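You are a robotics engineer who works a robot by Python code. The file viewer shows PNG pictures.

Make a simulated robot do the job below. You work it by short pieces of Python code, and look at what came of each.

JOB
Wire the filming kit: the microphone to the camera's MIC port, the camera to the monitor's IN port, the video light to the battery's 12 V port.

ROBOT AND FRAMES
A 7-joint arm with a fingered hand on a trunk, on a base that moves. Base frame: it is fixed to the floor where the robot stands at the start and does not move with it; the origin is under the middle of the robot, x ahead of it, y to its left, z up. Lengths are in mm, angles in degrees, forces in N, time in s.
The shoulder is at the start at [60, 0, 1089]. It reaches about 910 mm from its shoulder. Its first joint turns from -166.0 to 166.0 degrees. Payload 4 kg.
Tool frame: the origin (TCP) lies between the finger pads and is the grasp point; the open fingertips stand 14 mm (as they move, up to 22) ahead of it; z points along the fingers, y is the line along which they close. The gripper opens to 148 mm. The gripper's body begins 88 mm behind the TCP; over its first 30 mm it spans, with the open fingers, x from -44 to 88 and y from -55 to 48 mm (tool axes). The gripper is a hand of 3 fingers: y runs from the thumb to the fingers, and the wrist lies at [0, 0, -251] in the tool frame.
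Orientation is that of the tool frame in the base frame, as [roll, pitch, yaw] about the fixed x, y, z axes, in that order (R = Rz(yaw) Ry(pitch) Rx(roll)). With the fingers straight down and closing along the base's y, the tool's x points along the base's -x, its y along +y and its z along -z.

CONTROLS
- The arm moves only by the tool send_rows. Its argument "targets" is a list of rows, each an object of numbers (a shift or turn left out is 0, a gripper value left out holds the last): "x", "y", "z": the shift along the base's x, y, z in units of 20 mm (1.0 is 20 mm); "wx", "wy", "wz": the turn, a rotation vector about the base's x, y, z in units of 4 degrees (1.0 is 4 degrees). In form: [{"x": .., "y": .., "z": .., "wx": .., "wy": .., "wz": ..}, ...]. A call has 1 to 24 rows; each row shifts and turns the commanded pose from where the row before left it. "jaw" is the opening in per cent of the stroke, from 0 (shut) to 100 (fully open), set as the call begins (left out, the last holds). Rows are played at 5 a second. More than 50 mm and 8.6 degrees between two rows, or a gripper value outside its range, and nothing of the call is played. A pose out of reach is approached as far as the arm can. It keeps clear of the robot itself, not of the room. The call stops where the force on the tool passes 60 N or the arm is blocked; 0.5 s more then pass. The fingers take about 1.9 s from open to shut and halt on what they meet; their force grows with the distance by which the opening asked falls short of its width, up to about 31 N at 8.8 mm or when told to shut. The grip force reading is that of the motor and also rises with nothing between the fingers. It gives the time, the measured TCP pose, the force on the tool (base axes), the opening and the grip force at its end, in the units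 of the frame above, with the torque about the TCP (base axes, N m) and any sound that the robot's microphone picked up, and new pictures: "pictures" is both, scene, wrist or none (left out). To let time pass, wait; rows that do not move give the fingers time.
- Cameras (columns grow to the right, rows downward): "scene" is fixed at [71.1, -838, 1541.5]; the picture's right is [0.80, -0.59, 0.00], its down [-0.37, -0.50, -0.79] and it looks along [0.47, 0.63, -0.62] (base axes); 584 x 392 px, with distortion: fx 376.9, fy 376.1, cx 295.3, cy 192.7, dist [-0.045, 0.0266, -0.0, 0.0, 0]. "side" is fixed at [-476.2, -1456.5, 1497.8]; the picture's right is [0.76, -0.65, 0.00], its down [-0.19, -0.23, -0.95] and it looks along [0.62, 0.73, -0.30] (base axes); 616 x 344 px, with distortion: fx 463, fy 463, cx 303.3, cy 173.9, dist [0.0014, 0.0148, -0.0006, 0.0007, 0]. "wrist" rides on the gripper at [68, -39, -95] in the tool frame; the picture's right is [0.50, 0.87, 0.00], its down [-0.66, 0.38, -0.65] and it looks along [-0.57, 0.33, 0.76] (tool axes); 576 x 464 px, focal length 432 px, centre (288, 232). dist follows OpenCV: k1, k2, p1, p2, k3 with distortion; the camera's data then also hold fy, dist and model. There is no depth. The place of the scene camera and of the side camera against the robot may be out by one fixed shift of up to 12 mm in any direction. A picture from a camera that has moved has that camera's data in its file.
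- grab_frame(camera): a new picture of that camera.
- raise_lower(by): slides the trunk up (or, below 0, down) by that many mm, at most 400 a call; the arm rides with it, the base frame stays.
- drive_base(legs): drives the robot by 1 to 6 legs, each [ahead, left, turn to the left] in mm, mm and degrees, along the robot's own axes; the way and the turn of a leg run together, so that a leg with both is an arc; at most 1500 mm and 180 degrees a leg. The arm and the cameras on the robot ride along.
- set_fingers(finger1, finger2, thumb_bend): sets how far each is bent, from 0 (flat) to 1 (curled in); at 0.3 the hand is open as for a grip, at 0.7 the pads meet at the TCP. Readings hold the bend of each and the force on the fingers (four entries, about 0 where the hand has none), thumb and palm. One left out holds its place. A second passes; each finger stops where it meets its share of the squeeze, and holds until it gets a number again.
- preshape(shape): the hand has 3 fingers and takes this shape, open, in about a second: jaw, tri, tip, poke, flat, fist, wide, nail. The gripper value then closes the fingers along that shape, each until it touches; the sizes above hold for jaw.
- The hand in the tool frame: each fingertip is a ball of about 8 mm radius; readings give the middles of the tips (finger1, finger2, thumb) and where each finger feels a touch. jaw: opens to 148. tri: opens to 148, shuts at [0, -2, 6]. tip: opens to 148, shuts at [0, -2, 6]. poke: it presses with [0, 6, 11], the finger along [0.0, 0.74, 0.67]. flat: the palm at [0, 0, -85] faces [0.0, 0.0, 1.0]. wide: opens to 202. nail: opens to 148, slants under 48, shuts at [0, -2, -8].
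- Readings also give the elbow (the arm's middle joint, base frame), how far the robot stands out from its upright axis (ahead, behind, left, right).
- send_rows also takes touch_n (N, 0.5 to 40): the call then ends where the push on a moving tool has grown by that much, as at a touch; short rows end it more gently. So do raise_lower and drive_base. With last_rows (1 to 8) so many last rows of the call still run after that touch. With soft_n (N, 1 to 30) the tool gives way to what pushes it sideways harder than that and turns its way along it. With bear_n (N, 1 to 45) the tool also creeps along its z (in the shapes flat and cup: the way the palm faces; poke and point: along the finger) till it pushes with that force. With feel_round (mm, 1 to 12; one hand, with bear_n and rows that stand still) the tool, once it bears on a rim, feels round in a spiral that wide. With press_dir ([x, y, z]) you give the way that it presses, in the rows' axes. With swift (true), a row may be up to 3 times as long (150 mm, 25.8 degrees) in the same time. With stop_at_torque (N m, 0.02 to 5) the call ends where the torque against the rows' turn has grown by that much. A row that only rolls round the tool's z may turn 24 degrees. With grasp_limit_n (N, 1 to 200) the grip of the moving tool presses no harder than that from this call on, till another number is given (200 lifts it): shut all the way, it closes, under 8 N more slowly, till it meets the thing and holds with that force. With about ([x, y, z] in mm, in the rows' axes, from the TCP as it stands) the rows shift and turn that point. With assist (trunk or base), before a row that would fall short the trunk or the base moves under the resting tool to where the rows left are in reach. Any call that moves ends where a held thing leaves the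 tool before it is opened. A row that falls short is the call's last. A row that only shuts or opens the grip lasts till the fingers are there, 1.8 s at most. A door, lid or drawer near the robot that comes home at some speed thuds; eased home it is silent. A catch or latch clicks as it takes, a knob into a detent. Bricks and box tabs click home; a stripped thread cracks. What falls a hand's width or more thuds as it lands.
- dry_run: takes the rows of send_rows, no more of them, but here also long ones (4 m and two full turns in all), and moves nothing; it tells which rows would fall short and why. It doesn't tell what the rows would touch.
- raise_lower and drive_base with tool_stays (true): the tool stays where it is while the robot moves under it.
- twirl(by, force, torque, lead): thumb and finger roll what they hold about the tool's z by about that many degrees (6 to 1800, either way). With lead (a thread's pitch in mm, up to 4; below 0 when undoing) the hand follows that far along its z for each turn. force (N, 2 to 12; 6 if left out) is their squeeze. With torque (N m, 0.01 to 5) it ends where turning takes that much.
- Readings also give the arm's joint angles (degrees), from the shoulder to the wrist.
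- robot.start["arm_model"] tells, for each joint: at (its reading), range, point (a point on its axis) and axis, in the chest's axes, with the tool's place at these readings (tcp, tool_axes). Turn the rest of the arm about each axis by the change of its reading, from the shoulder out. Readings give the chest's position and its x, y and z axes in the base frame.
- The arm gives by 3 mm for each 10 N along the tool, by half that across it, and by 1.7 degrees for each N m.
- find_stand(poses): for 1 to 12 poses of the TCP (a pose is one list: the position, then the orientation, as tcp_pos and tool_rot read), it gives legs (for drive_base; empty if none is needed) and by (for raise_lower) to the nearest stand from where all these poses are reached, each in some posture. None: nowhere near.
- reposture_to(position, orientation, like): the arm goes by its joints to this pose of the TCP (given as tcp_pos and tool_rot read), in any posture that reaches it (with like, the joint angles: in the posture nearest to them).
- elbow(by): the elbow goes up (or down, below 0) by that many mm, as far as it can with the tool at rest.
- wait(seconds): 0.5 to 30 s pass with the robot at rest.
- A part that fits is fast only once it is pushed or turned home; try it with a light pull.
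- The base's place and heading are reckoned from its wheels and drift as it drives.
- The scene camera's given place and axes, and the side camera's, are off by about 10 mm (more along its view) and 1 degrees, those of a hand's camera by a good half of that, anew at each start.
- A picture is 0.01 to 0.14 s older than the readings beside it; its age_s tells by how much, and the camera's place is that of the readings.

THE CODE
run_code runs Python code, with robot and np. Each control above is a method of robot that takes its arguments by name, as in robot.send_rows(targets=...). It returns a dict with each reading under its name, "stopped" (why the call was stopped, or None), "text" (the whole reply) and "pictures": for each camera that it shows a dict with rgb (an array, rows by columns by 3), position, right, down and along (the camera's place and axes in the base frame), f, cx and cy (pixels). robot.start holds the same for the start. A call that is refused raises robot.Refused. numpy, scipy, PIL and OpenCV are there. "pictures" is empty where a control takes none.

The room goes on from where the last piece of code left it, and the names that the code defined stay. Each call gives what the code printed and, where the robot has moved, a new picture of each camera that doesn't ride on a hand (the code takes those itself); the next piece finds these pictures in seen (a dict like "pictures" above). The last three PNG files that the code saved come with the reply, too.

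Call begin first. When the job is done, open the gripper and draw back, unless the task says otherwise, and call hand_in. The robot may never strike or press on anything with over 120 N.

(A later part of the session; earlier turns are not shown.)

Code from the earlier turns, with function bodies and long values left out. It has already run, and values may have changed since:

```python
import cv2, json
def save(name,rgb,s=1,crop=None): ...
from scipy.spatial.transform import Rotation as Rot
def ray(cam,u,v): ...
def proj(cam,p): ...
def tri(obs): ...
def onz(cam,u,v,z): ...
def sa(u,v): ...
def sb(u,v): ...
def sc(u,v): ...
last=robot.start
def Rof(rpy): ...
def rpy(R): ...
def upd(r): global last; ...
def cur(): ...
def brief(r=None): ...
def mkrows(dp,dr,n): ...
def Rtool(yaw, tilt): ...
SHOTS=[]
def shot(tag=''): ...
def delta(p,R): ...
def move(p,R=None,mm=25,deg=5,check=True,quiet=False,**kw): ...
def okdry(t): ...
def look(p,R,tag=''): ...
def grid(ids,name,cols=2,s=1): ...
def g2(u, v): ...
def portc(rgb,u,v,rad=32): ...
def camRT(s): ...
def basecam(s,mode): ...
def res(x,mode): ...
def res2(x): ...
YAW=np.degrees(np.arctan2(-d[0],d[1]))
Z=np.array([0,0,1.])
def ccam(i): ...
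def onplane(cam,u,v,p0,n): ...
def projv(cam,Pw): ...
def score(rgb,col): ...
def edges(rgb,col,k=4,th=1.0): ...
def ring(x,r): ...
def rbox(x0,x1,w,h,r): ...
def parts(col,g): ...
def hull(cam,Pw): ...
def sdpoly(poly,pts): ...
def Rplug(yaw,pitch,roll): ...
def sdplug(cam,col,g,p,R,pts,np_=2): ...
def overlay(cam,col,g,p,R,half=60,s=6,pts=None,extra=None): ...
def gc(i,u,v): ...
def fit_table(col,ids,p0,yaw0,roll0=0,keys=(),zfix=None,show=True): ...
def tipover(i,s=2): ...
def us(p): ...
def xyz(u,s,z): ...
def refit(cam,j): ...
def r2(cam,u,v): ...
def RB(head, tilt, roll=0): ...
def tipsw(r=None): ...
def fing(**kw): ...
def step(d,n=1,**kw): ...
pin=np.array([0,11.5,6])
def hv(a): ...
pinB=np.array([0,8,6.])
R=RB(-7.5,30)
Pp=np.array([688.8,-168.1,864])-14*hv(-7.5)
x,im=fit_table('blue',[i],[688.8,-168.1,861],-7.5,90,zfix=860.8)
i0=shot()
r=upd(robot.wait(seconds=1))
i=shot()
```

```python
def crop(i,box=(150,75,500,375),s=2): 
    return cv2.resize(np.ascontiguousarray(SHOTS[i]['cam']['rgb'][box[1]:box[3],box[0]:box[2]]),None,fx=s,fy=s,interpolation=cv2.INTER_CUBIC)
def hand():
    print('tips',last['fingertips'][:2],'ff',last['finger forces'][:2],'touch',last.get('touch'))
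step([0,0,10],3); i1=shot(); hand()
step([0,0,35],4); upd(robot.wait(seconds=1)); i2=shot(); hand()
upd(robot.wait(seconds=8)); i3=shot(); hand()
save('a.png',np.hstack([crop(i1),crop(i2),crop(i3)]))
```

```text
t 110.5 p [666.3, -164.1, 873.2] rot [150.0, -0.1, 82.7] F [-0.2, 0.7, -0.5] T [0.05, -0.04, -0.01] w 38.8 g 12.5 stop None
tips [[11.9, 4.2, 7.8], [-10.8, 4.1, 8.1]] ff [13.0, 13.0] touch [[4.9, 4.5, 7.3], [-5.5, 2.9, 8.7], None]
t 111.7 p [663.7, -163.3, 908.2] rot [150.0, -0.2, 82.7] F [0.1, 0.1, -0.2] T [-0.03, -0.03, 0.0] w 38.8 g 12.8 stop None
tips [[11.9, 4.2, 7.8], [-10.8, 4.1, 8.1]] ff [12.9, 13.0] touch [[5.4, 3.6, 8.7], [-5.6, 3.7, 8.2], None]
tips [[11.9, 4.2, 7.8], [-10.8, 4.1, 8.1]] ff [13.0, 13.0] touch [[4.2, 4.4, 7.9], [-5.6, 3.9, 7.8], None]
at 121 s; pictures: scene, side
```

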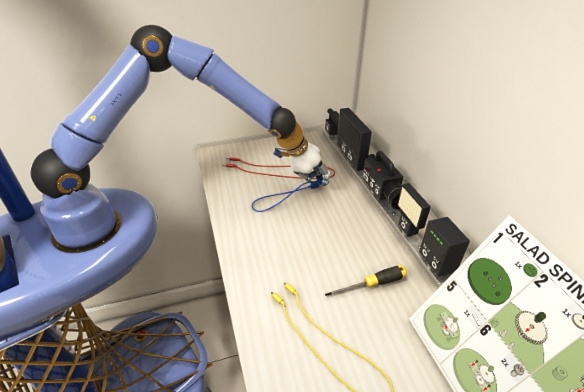

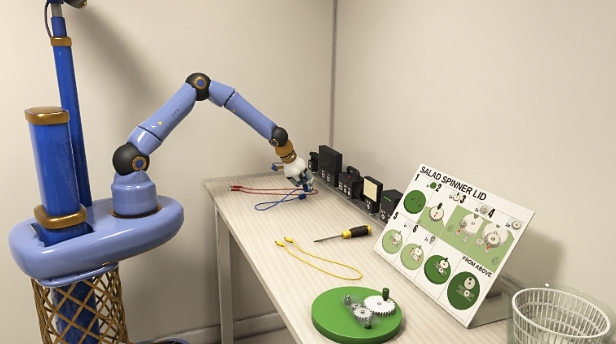

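View /workdir/runs/start0/a.png

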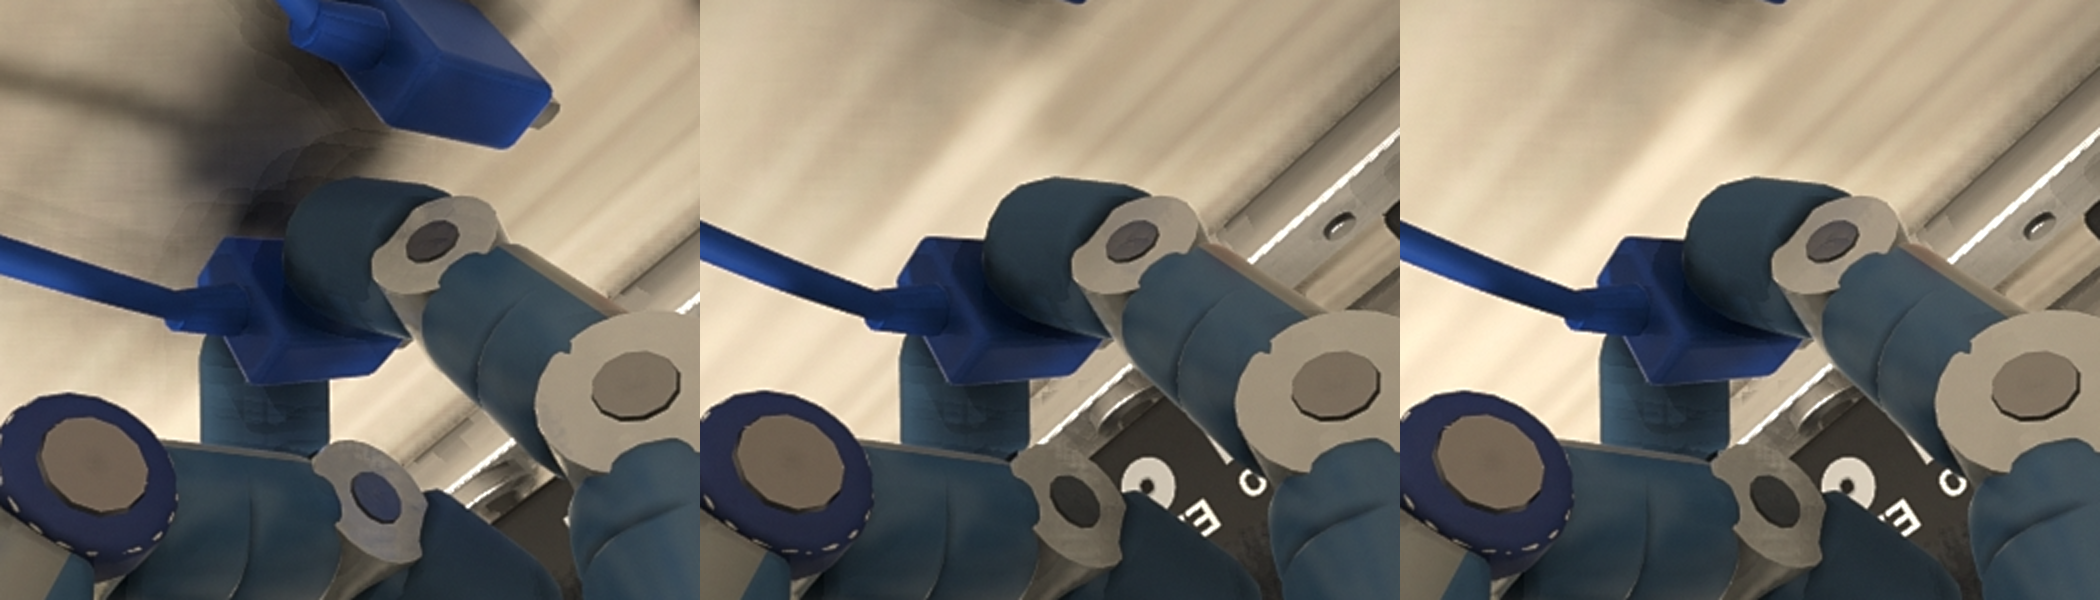

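```python
pinB=np.array([0,4,8.])
move(xyz(620,-150,895)-RB(YAW,30)@pinB,RB(YAW,30),mm=15)
R=RB(YAW,10)
move(xyz(620,-150,874)-R@pinB,R,mm=10)
upd(robot.wait(seconds=2)); print(last['mean force']); i1=shot()
r=step([0,0,-10],12,touch_n=1.5); r=upd(robot.wait(seconds=1.5)); print(r['mean force']); hand(); i2=shot()
for k in range(3):
    r=upd(robot.send_rows(targets=mkrows([0,0,-1.],[0,0,0],1)+[{}]*6)); print(r['tcp_pos'],r['mean force'],r['ft_torque']); hand()
i3=shot()
save('a.png',np.hstack([crop(i,(170,100,470,350)) for i in (i1,i2,i3)]))
```

```text
t 124.2 p [532.5, -343.5, 901.2] rot [149.6, 0.0, 70.6] F [0.4, 0.7, 0.0] T [0.01, -0.03, -0.04] w 38.4 g 13.4 stop None
t 125.6 p [530.3, -343.1, 880.7] rot [169.8, 0.1, 71.0] F [0.3, 0.9, -0.8] T [-0.02, -0.04, 0.03] w 38.9 g 13.1 stop None
[-0.06, 0.12, -0.21]
t 130.4 p [531.9, -341.6, 872.5] rot [169.8, 0.1, 71.1] F [0.9, -0.4, 0.0] T [-0.03, -0.03, 0.01] w 38.9 g 12.7 stop None
[0.23, 0.15, -0.2]
tips [[11.9, 4.2, 7.8], [-10.4, 2.7, 8.4]] ff [12.9, 12.9] touch [[4.8, 4.8, 8.3], [-5.7, 3.4, 8.0], None]
[533.1, -341.3, 872.2] [0.01, 0.16, 0.04] [-0.02, 0.01, -0.01]
tips [[11.9, 4.2, 7.8], [-10.4, 2.7, 8.4]] ff [13.0, 12.8] touch [[4.5, 3.3, 8.5], [-6.5, 2.9, 7.9], None]
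[531.2, -341.5, 870.8] [-0.15, 0.15, 1.97] [-0.01, 0.0, 0.01]
tips [[10.0, 4.1, 7.6], [-10.4, 2.7, 8.4]] ff [13.5, 13.5] touch [[5.3, 3.6, 6.2], [-6.4, 2.2, 7.2], None]
[530.8, -341.3, 870.4] [-0.28, 0.26, 2.88] [-0.03, -0.02, 0.0]
tips [[10.0, 4.1, 7.6], [-11.0, 2.9, 8.2]] ff [13.8, 13.7] touch [[5.4, 3.5, 6.5], [-5.5, 3.2, 6.5], None]
at 136 s; pictures: scene, side, a.png
```

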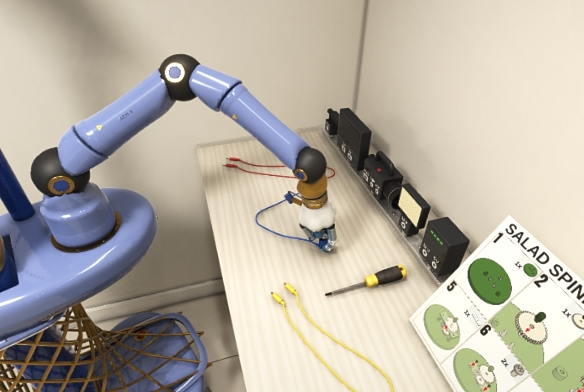

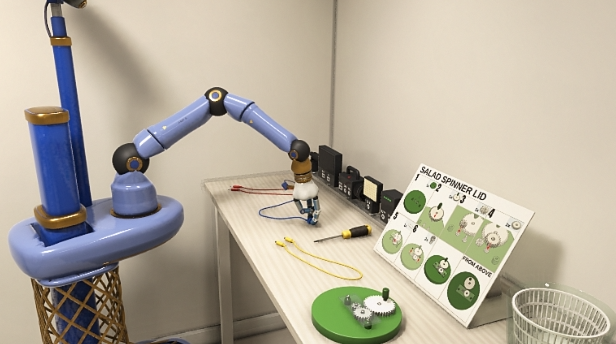

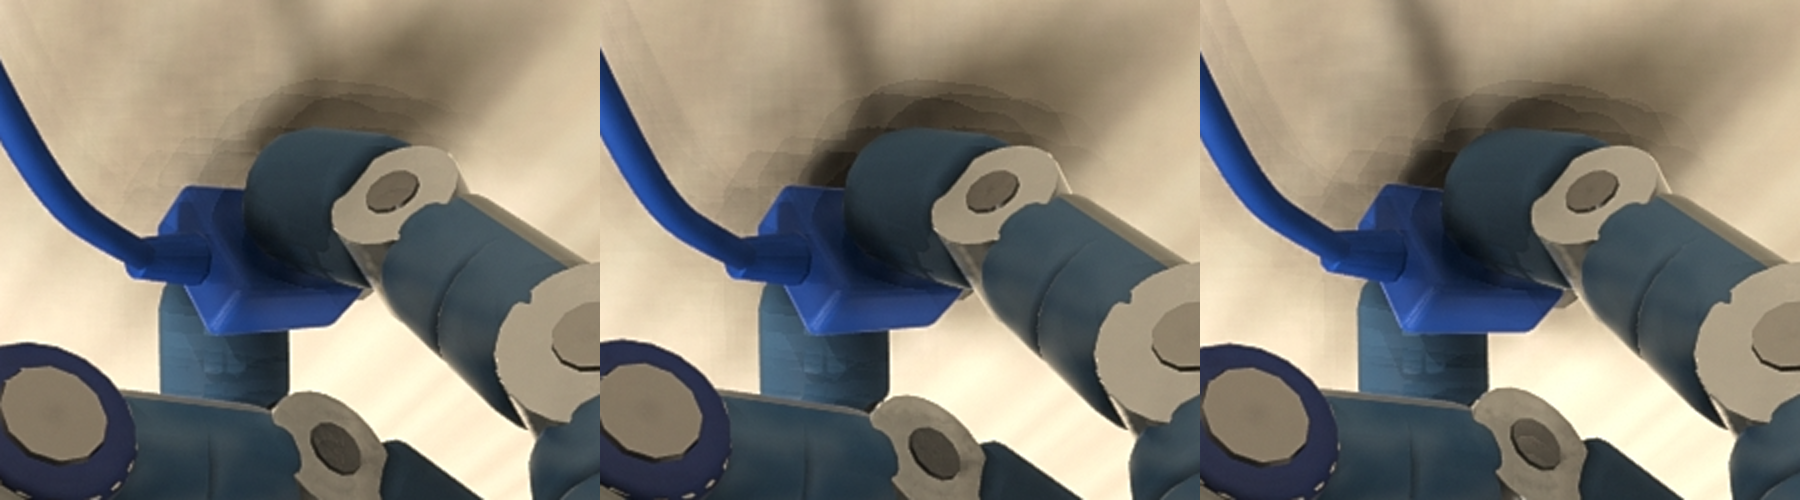

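```python
for k in range(2):
    r=upd(robot.send_rows(targets=mkrows([0,0,-1.],[0,0,0],1)+[{}]*6)); print(r['tcp_pos'],r['mean force'],r['ft_torque']); hand()
i1=shot()
step([0,0,10],3); upd(robot.wait(seconds=.5)); i2=shot()
R=RB(YAW,18)
move(xyz(620,-150,872)-R@pinB,R,mm=10)
r=step([0,0,-12],12,touch_n=3); r=upd(robot.wait(seconds=1)); print(r['mean force']); hand()
fing(finger1=0.55,finger2=0.55); i3=shot(); print(tipsw())
save('a.png',np.hstack([crop(i,(170,100,470,350)) for i in (i1,i2,i3)]))
```

```text
[531.1, -341.1, 869.3] [-1.2, 0.93, 5.07] [-0.05, -0.05, 0.01]
tips [[9.8, 3.5, 7.0], [-11.0, 2.9, 8.2]] ff [14.7, 14.2] touch [[5.5, 3.2, 7.3], [-5.8, 2.6, 7.0], None]
[529.8, -340.8, 870.0] [-1.28, 0.76, 6.16] [-0.06, -0.09, -0.01]
tips [[9.8, 3.5, 7.0], [-11.0, 2.9, 8.2]] ff [14.9, 14.6] touch [[5.5, 2.7, 8.1], [-6.4, 3.1, 7.0], None]
t 140.4 p [531.8, -340.2, 876.1] rot [169.8, 0.1, 71.1] F [0.7, 0.1, -0.2] T [-0.01, -0.01, -0.03] w 38.5 g 13.6 stop None
t 141.7 p [531.3, -344.8, 879.7] rot [162.1, 0.0, 71.1] F [0.6, -1.3, 0.4] T [0.02, 0.03, 0.01] w 38.9 g 13.1 stop None
t 144.4 p [531.4, -342.8, 867.7] rot [162.1, 0.0, 71.1] F [-0.7, 0.8, 1.7] T [-0.04, 0.0, -0.02] w 38.4 g 13.6 stop None
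[-0.9, 0.54, 2.63]
tips [[9.8, 3.5, 7.0], [-11.0, 2.9, 8.2]] ff [14.0, 13.9] touch [[4.4, 3.0, 7.4], [-5.9, 3.2, 7.3], None]
bend [0.55, 0.55, 0.99] tips [[31.5, 16.9, 6.1], [-30.9, 16.9, 6.2], [-0.9, 28.0, -37.8]] ff [0.1, 0.0, 0.0, 0.0, 0.0, 0.0] g 0.0 F [0.0, -0.9, 0.2] None
[[ 558.89 -319.41  867.36]
 [ 538.71 -378.46  867.26]
 [ 545.7  -349.14  912.55]]
at 147 s; pictures: scene, side, a.png
```

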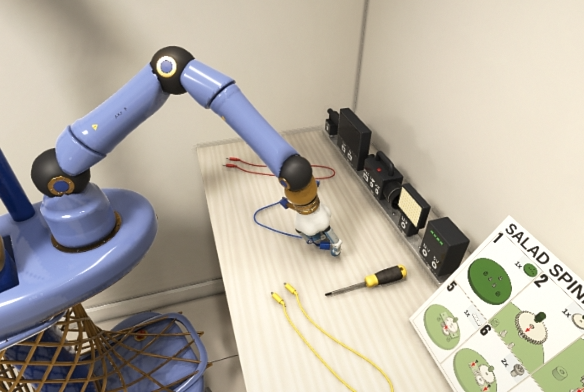

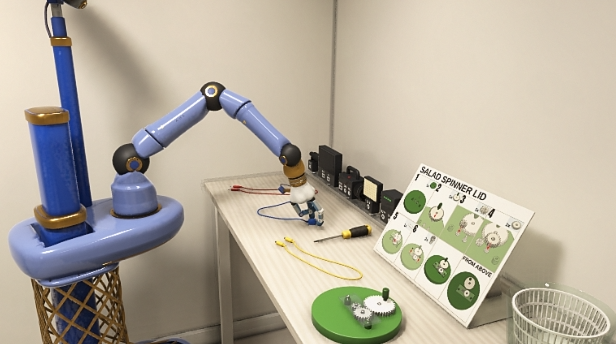

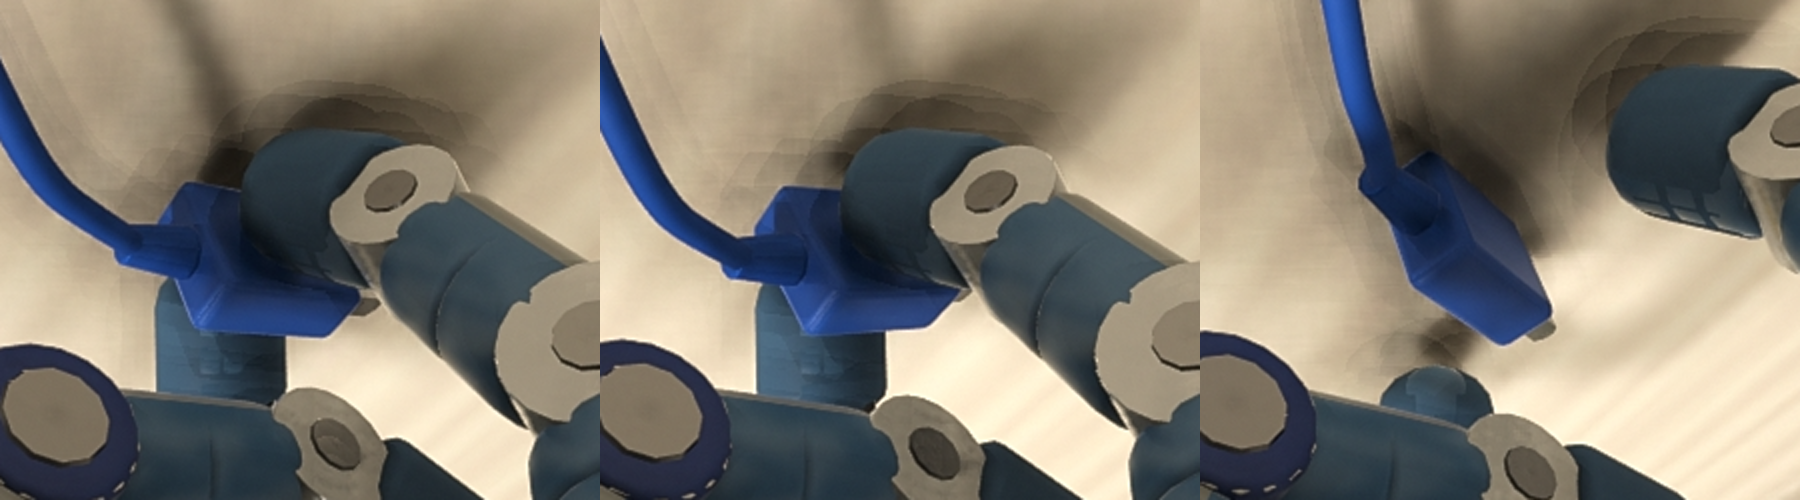

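```python
step([0,0,35],3); upd(robot.wait(seconds=.5)); i=shot()
def blobs(i,col,z):
    c=ccam(i); m=(score(c['rgb'],col)>1).astype(np.uint8)
    dt=cv2.distanceTransform(m,cv2.DIST_L2,5); out=[]
    for k in range(2):
        v,u=np.unravel_index(dt.argmax(),dt.shape); p=onz(c,u,v,z); rad=dt[v,u]*((p-c['position'])@c['along'])/432
        out.append((p,rad)); cv2.circle(dt,(int(u),int(v)),int(dt[v,u]*3.5),0,-1)
    return out
print(blobs(i,'blue',861))
p=blobs(i,'blue',861)[0][0]
x,im=fit_table('blue',[i],p+12.5*hv(-50),-50,90,zfix=860.8); print(us(x[:3]))
save('a.png',np.hstack([SHOTS[i]['cam']['rgb'],im[0][:464]]))
```

```text
t 147.5 p [531.8, -344.1, 901.7] rot [162.1, 0.0, 71.0] F [-0.6, 0.0, -0.4] T [0.03, -0.03, 0.01] w 40.0 g 0.0 stop None
[(array([ 535.19, -342.81,  861.  ]), np.float64(5.474513611055323)), (array([ 513.47, -297.81,  861.  ]), np.float64(1.8139966203618019))]
blue p [ 548.18 -354.93  860.8 ] ypr [-45.89  -5.73  80.84] {} med 0.75
[ 633.92 -156.93  860.8 ]
at 148 s; pictures: scene, side, a.png
```

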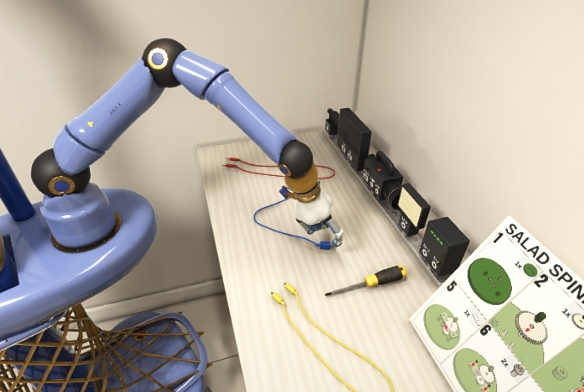

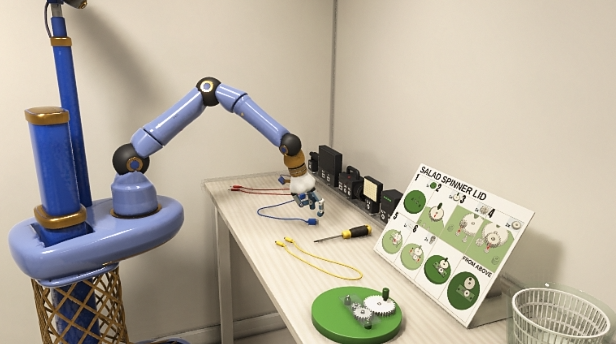

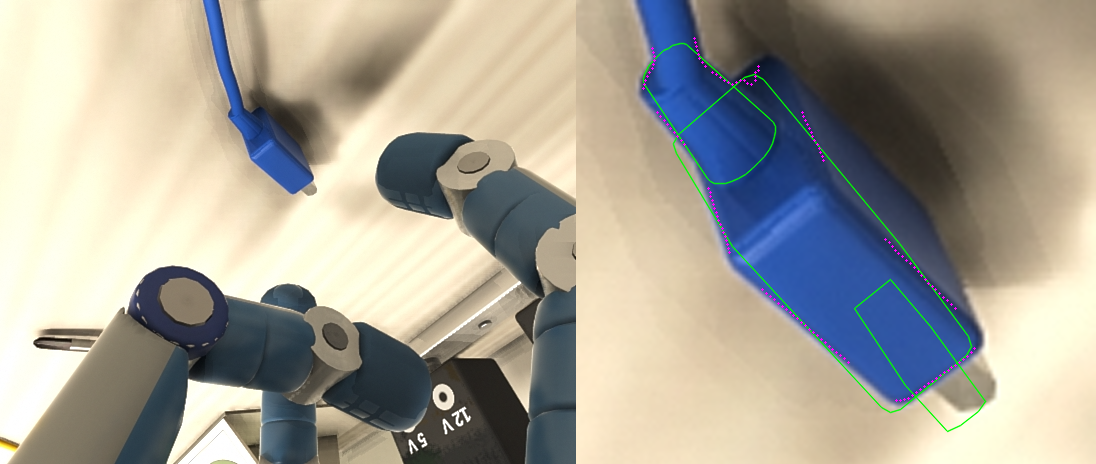

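```python
def score(rgb,col):
    f=rgb.astype(np.float32); r,g,b=f[...,0],f[...,1],f[...,2]
    if col=='red': return (r-g)/(r+g+20)/0.28
    if col=='yel': return (np.minimum(r,g)-b)/(np.minimum(r,g)+b+20)/0.27
    if col=='blue': return np.minimum((b-r)/(b+r+20)/0.15+0.45,1+((b-g)-0.9*(g-r)+2)/10)
x,im=fit_table('blue',[i],x[:3],-45,90,zfix=860.8)
hd=x[3]; c=x[:3]-12.5*hv(hd); lf=hv(hd+90)
R=RB(hd,20); mid=np.array([0,17.5,6])
move(np.r_[c[:2],900]+10*lf-R@mid,R)
move(np.r_[c[:2],871]+10*lf-R@mid,R,mm=6,touch_n=3)
ids=[shot()]
for k in range(3):
    step(lf*7+[0,0,0.7],4,touch_n=4); ids.append(shot())
save('a.png',np.vstack([np.hstack([crop(i,(100,75,500,375)) for i in ids[:2]]),np.hstack([crop(i,(100,75,500,375)) for i in ids[2:]])]))
save('b.png',im[0])
```

```text
blue p [ 549.07 -352.19  860.81] ypr [-41.87   0.05  92.16] {} med 0.35
t 149.4 p [532.6, -322.7, 899.3] rot [159.7, -0.1, 48.0] F [0.0, 0.5, -0.3] T [-0.02, -0.01, -0.01] w 40.1 g 0.1 stop None
t 151.0 p [532.9, -325.5, 871.1] rot [160.2, -0.1, 48.2] F [-0.7, 0.2, 0.1] T [0.03, -0.03, 0.01] w 39.5 g 0.1 stop None
t 152.3 p [536.7, -320.1, 873.5] rot [160.2, -0.1, 48.2] F [-0.2, -0.7, 0.1] T [-0.04, 0.01, 0.01] w 39.5 g 0.1 stop None
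t 153.6 p [542.9, -315.4, 872.9] rot [160.2, -0.1, 48.2] F [0.0, -1.1, -0.2] T [0.0, 0.02, 0.01] w 39.9 g 0.0 stop None
t 154.9 p [547.7, -309.0, 874.5] rot [160.2, -0.1, 48.2] F [-0.3, -0.2, -0.4] T [0.0, 0.01, -0.03] w 39.9 g 0.1 stop None
at 155 s; pictures: scene, side, a.png, b.png
```

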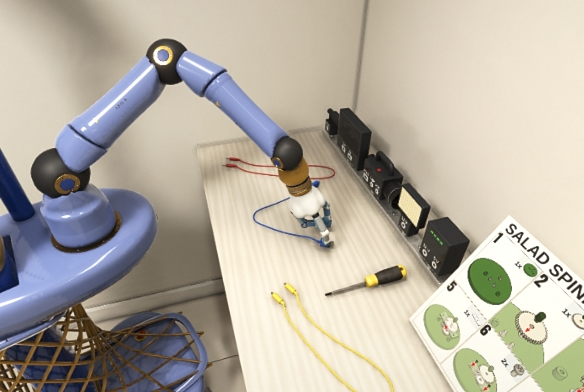

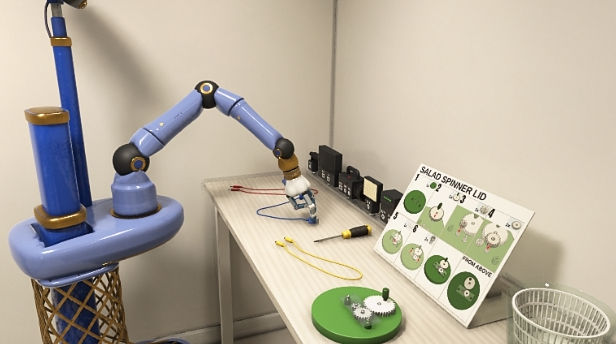

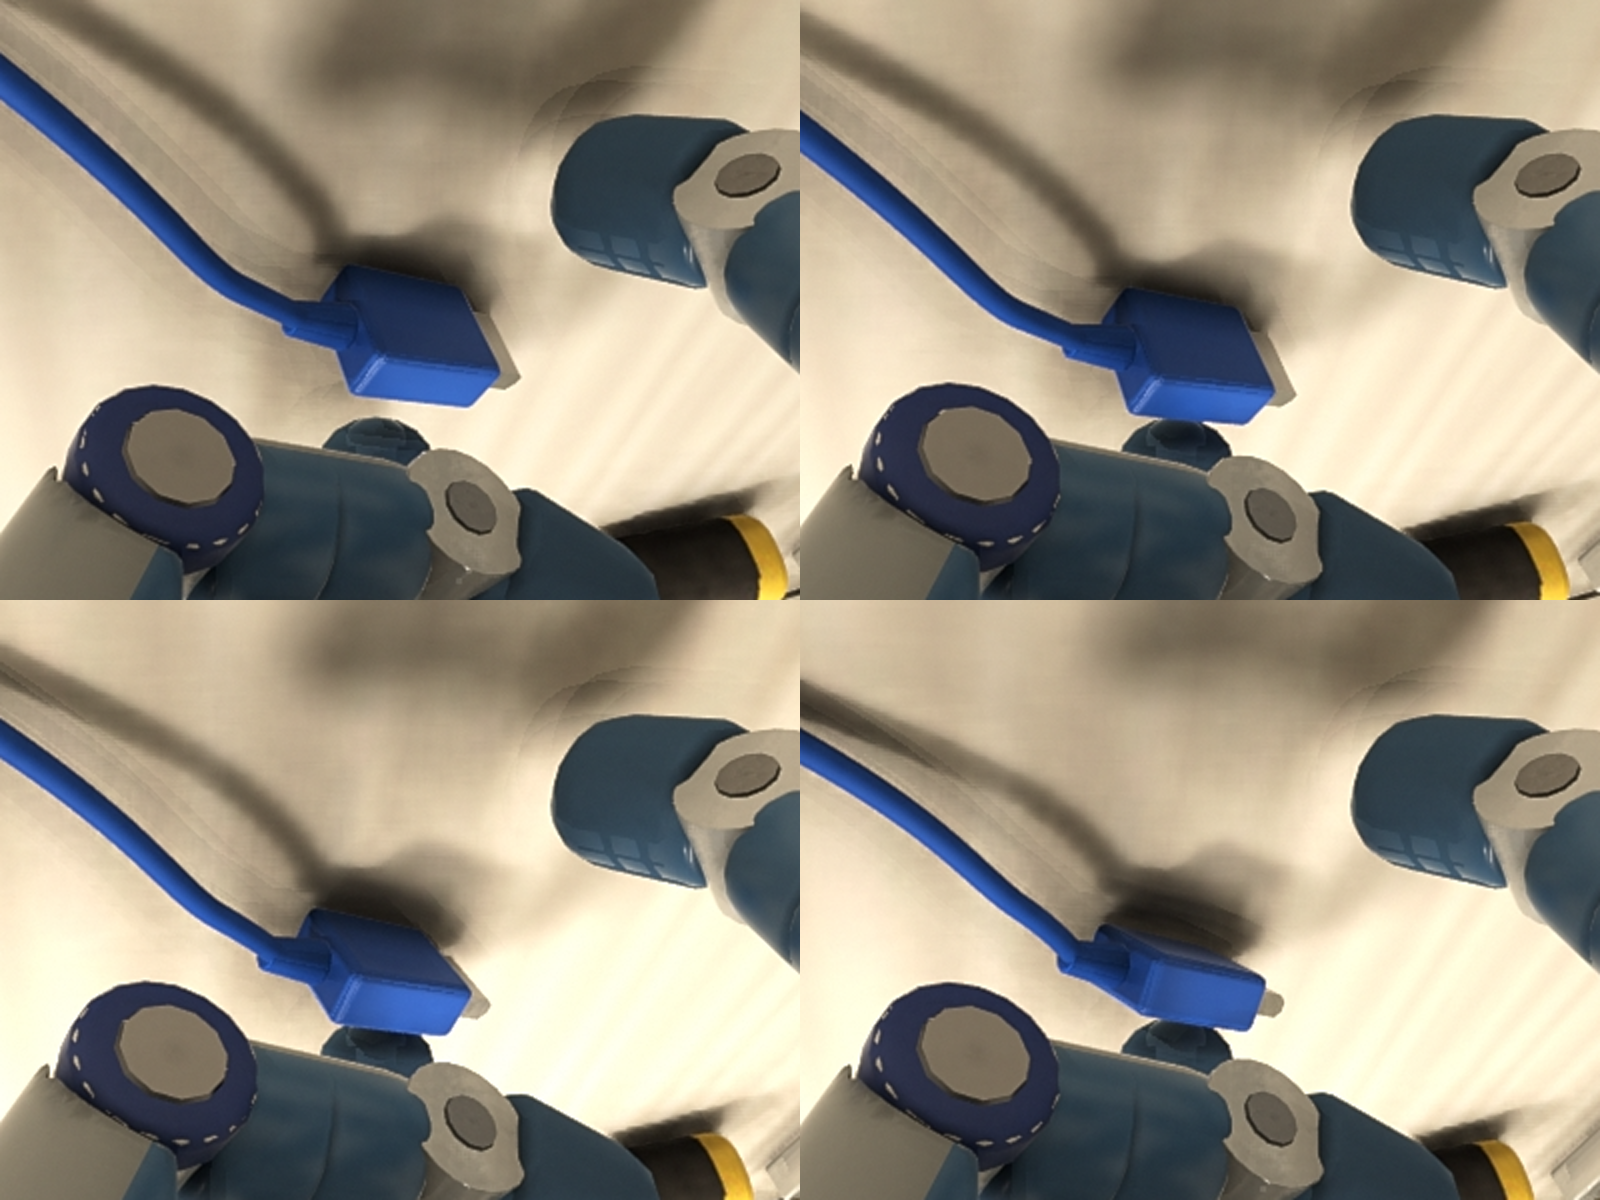

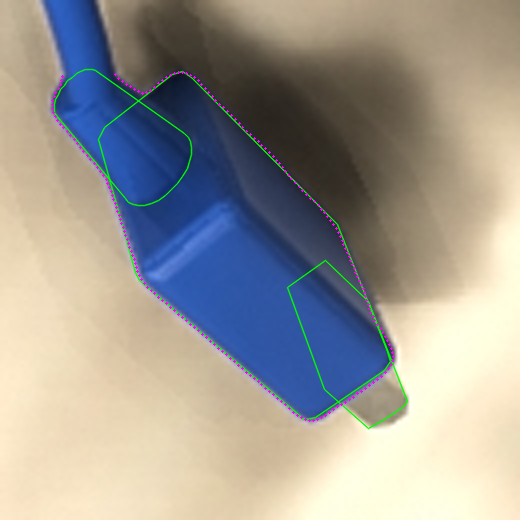

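```python
ids=[]
for k in range(2):
    step(lf*6+[0,0,-1.0],4,touch_n=4); ids.append(shot())
save('a.png',np.hstack([crop(i,(100,75,500,375)) for i in ids]))
```

```text
t 156.0 p [550.3, -305.9, 873.3] rot [160.2, -0.1, 48.2] F [0.5, -0.3, 0.7] T [0.01, -0.02, -0.03] w 40.0 g 0.0 stop None
t 157.2 p [555.5, -301.1, 872.5] rot [160.2, -0.1, 48.2] F [-0.4, 0.5, -0.1] T [-0.01, 0.01, -0.01] w 40.0 g 0.4 stop None
at 157 s; pictures: scene, side, a.png
```

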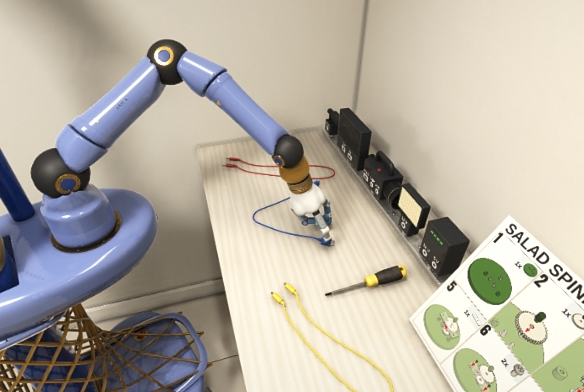

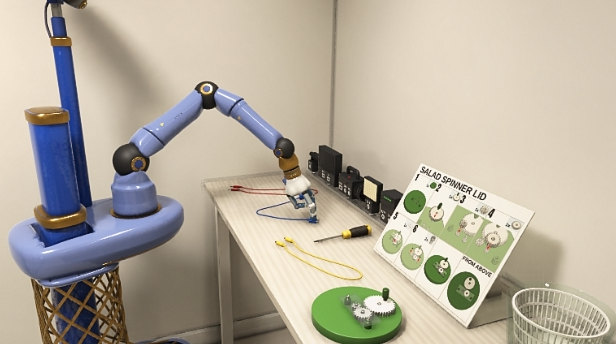

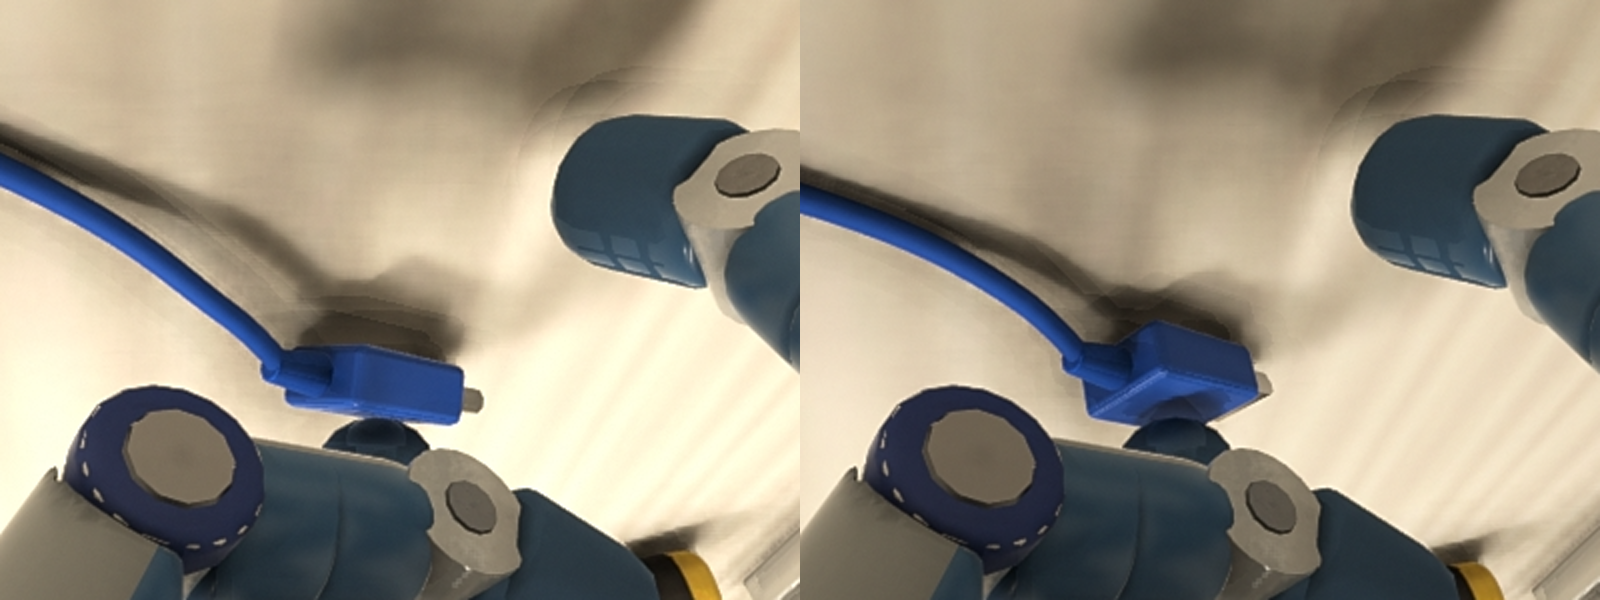

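```python
ids=[]
step(lf*2+[0,0,-4.0],5,touch_n=2); ids.append(shot())
step([0,0,25],8); upd(robot.wait(seconds=2)); ids.append(shot())
save('a.png',np.hstack([crop(i,(100,25,500,375)) for i in ids]))
```

```text
t 159.1 p [556.8, -299.6, 871.9] rot [160.0, 0.2, 48.1] F [0.7, -0.3, 4.1] T [-0.13, 0.02, -0.01] w 39.8 g 2.1 stop stopped in row 5: the force on the tool changed by as much as was asked; the commanded pose now lies on the row's line, as far along as the tool got
t 161.3 p [554.5, -298.7, 895.2] rot [160.3, -0.1, 48.1] F [-0.2, -0.1, -0.4] T [0.02, 0.01, 0.01] w 39.8 g 0.0 stop None
at 163 s; pictures: scene, side, a.png
```

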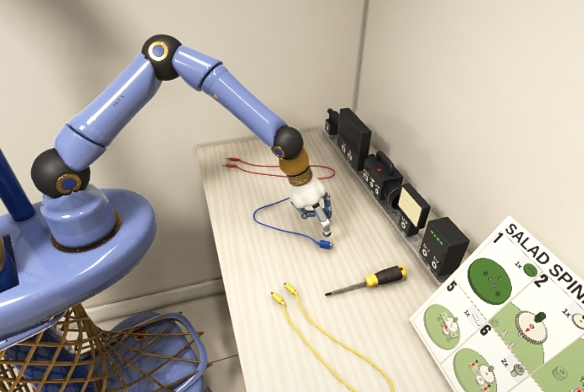

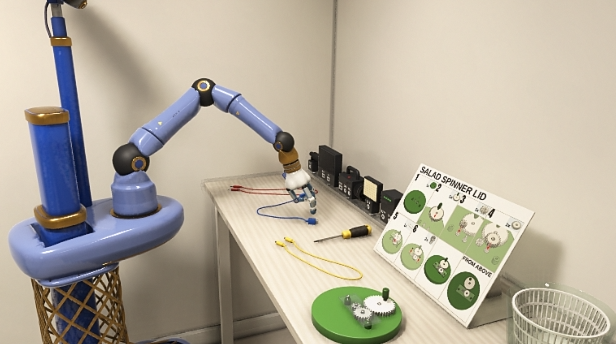

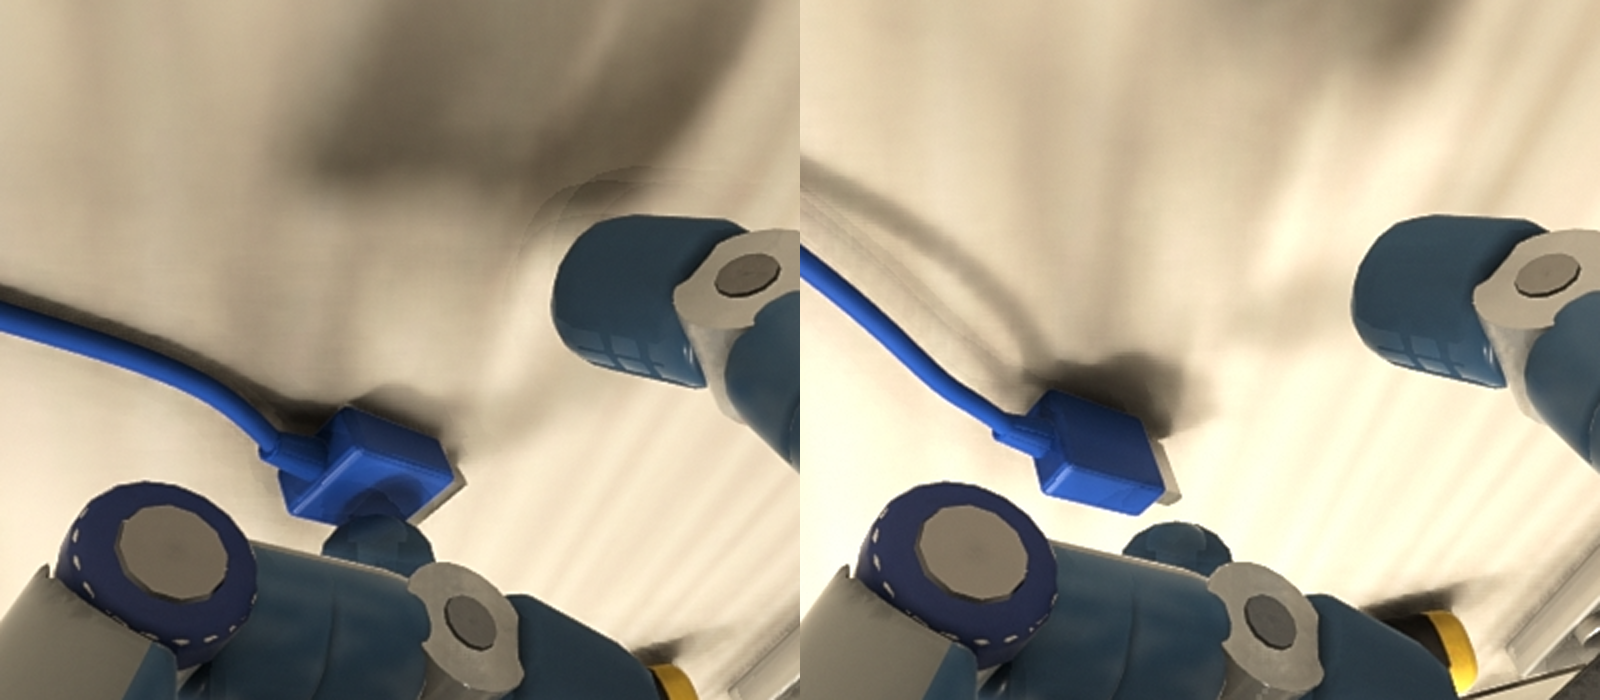

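```python
i=ids[-1]
p=blobs(i,'blue',861)[0][0]
x,im=fit_table('blue',[i],p+12.5*hv(-42),-42,90,zfix=860.8)
hd=x[3]; c=x[:3]-12.5*hv(hd); lf=hv(hd+90)
R=RB(hd,20)
move(np.r_[c[:2],900]-12*lf-R@mid,R)
move(np.r_[c[:2],872]-12*lf-R@mid,R,mm=6,touch_n=3)
ids=[]
step(-lf*18+[0,0,1.5],10,touch_n=4); ids.append(shot())
step(-lf*12+[0,0,-1.5],8,touch_n=3); ids.append(shot())
step(-lf*2+[0,0,-4.0],5,touch_n=2); ids.append(shot())
step([0,0,25],8); upd(robot.wait(seconds=2)); ids.append(shot())
save('a.png',np.vstack([np.hstack([crop(i,(150,0,550,300)) for i in ids[:2]]),np.hstack([crop(i,(150,0,550,300)) for i in ids[2:]])]))
```

```text
blue p [ 548.39 -352.01  860.82] ypr [-52.     0.63  93.23] {} med 0.36
t 164.5 p [520.1, -336.3, 900.1] rot [160.1, -0.1, 38.0] F [0.2, 0.0, 0.1] T [0.02, 0.01, 0.01] w 39.8 g 0.1 stop None
t 166.1 p [519.6, -334.3, 869.9] rot [160.1, 0.0, 38.1] F [0.0, 0.5, 0.2] T [-0.01, 0.06, 0.0] w 39.8 g 0.0 stop None
t 168.6 p [506.8, -345.1, 872.1] rot [160.1, -0.1, 38.1] F [-0.1, -0.4, -0.5] T [0.01, -0.02, 0.01] w 39.8 g 0.2 stop None
t 170.7 p [496.2, -352.4, 870.9] rot [160.3, -0.1, 38.1] F [-0.4, 0.8, 0.2] T [0.01, -0.01, 0.01] w 39.8 g 0.0 stop None
t 172.1 p [496.3, -354.1, 866.2] rot [160.3, -0.1, 38.1] F [-0.3, -0.2, -0.9] T [-0.02, -0.01, -0.02] w 39.8 g 0.0 stop None
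t 174.0 p [494.8, -352.9, 891.1] rot [160.3, -0.1, 38.1] F [0.2, 0.1, 0.3] T [-0.02, 0.03, 0.0] w 39.8 g 0.1 stop None
at 176 s; pictures: scene, side, a.png
```

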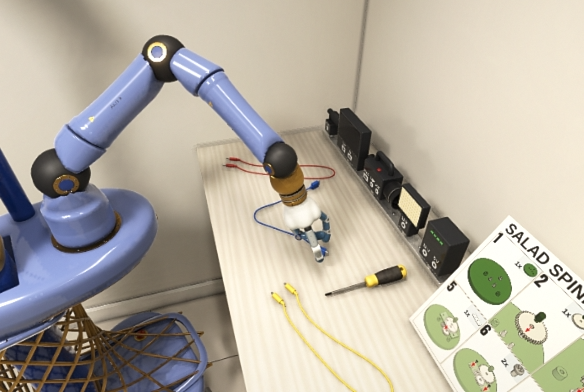

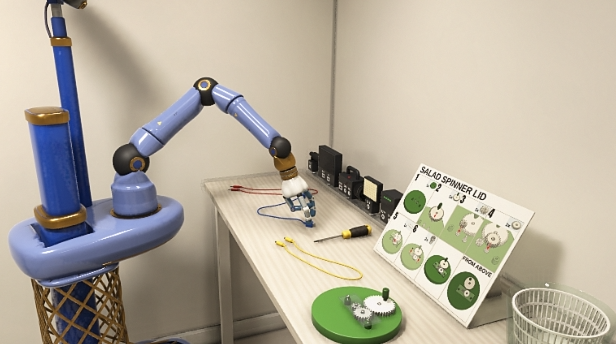

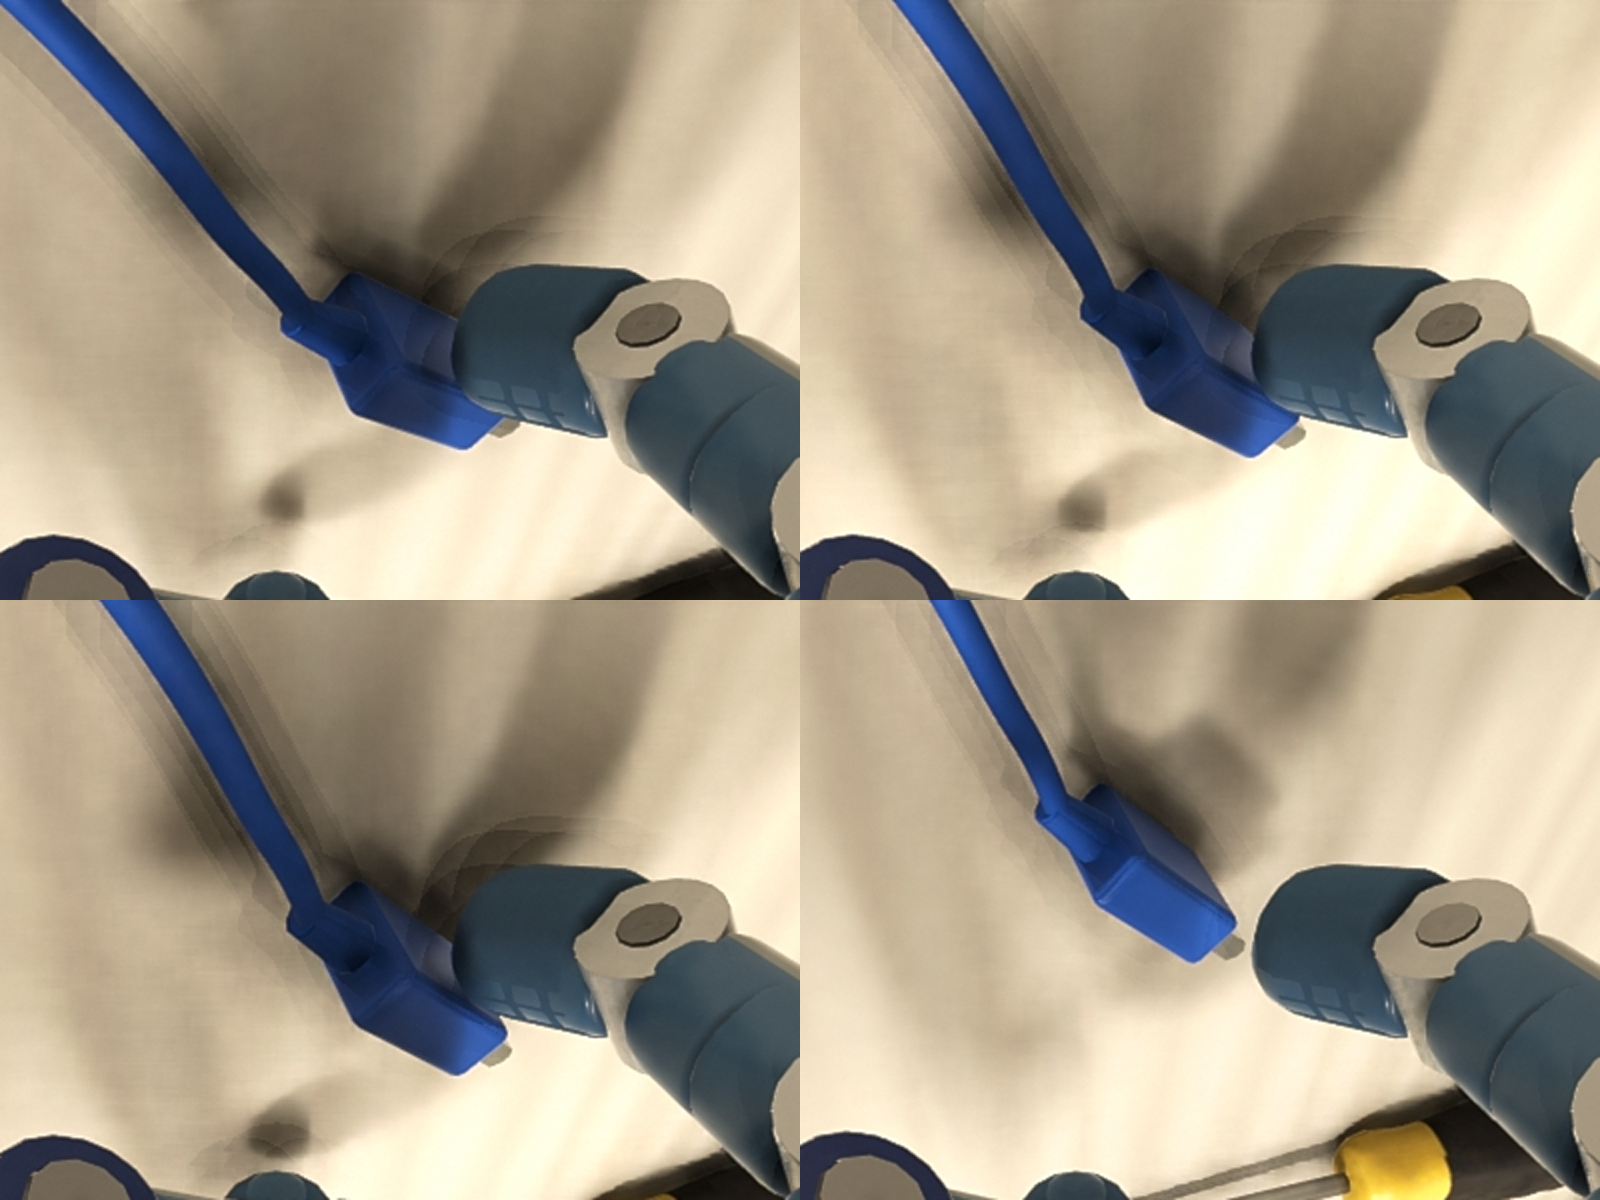

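```python
def RC(head,tilt,roll=0):
    # plug points along -y cos t + z sin t ; roll + = wrist leans right
    a=np.radians(head);t=np.radians(tilt);h=np.array([np.cos(a),np.sin(a),0])
    y=-(np.cos(t)*h+np.sin(t)*Z); z=np.sin(t)*h-np.cos(t)*Z
    return Rot.from_rotvec(h*roll,degrees=True).as_matrix()@np.c_[np.cross(y,z),y,z]
def ja(): print('J',last['joint angles'],'elbow',us(np.array(last['elbow'])))
move(xyz(600,-60,960),RB(-90,0)); ja()
move(xyz(620,40,960),RC(-6.5,0),deg=7); ja()
fing(finger1=0.62,finger2=0.62)
R=RC(-6.5,40); Pp=np.array([692.7,-127.7,861])-16*hv(-6.5)
move(Pp+[0,0,45]-R@pinB,R); ja(); upd(robot.wait(seconds=.5))
i=shot(); x,im=fit_table('blue',[i],[692.7,-127.7,861],-6.5,90,zfix=860.8)
save('a.png',np.hstack([SHOTS[i]['cam']['rgb'],im[0][:464]]),1.5)
```

```text
t 178.2 p [547.2, -252.1, 959.3] rot [179.6, 0.4, 0.2] F [0.1, 0.8, -0.1] T [-0.01, -0.02, 0.01] w 39.9 g 0.0 stop None
J [-6.7, 56.2, -63.4, 76.6, 49.2, 76.4, 33.3] elbow [ 333.65  116.48 1264.2 ]
t 181.5 p [599.5, -164.1, 961.0] rot [-180.0, -0.4, -96.9] F [0.3, 0.0, -0.9] T [0.03, -0.01, 0.03] w 40.3 g 0.1 stop None
J [-18.3, 65.6, -76.5, 72.0, 62.4, 85.4, 137.2] elbow [ 323.19  178.77 1219.  ]
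bend [0.62, 0.62, 1.0] tips [[19.2, 11.6, 5.7], [-20.1, 11.7, 5.6], [-0.9, 28.0, -37.8]] ff [0.1, 0.0, 0.0, 0.0, 0.0, 0.1] g 0.1 F [0.1, 0.6, -0.3] None
t 184.7 p [674.8, -125.0, 916.5] rot [-140.0, 0.1, -96.3] F [0.4, 0.1, 0.2] T [-0.02, -0.02, 0.0] w 36.5 g 0.0 stop None
J [-32.1, 61.8, -67.5, 103.3, 109.8, 47.2, 100.1] elbow [ 273.14  233.45 1233.  ]
blue p [ 691.15 -127.3   860.8 ] ypr [-6.5   2.27 99.92] {} med 0.88
at 185 s; pictures: scene, side, a.png
```

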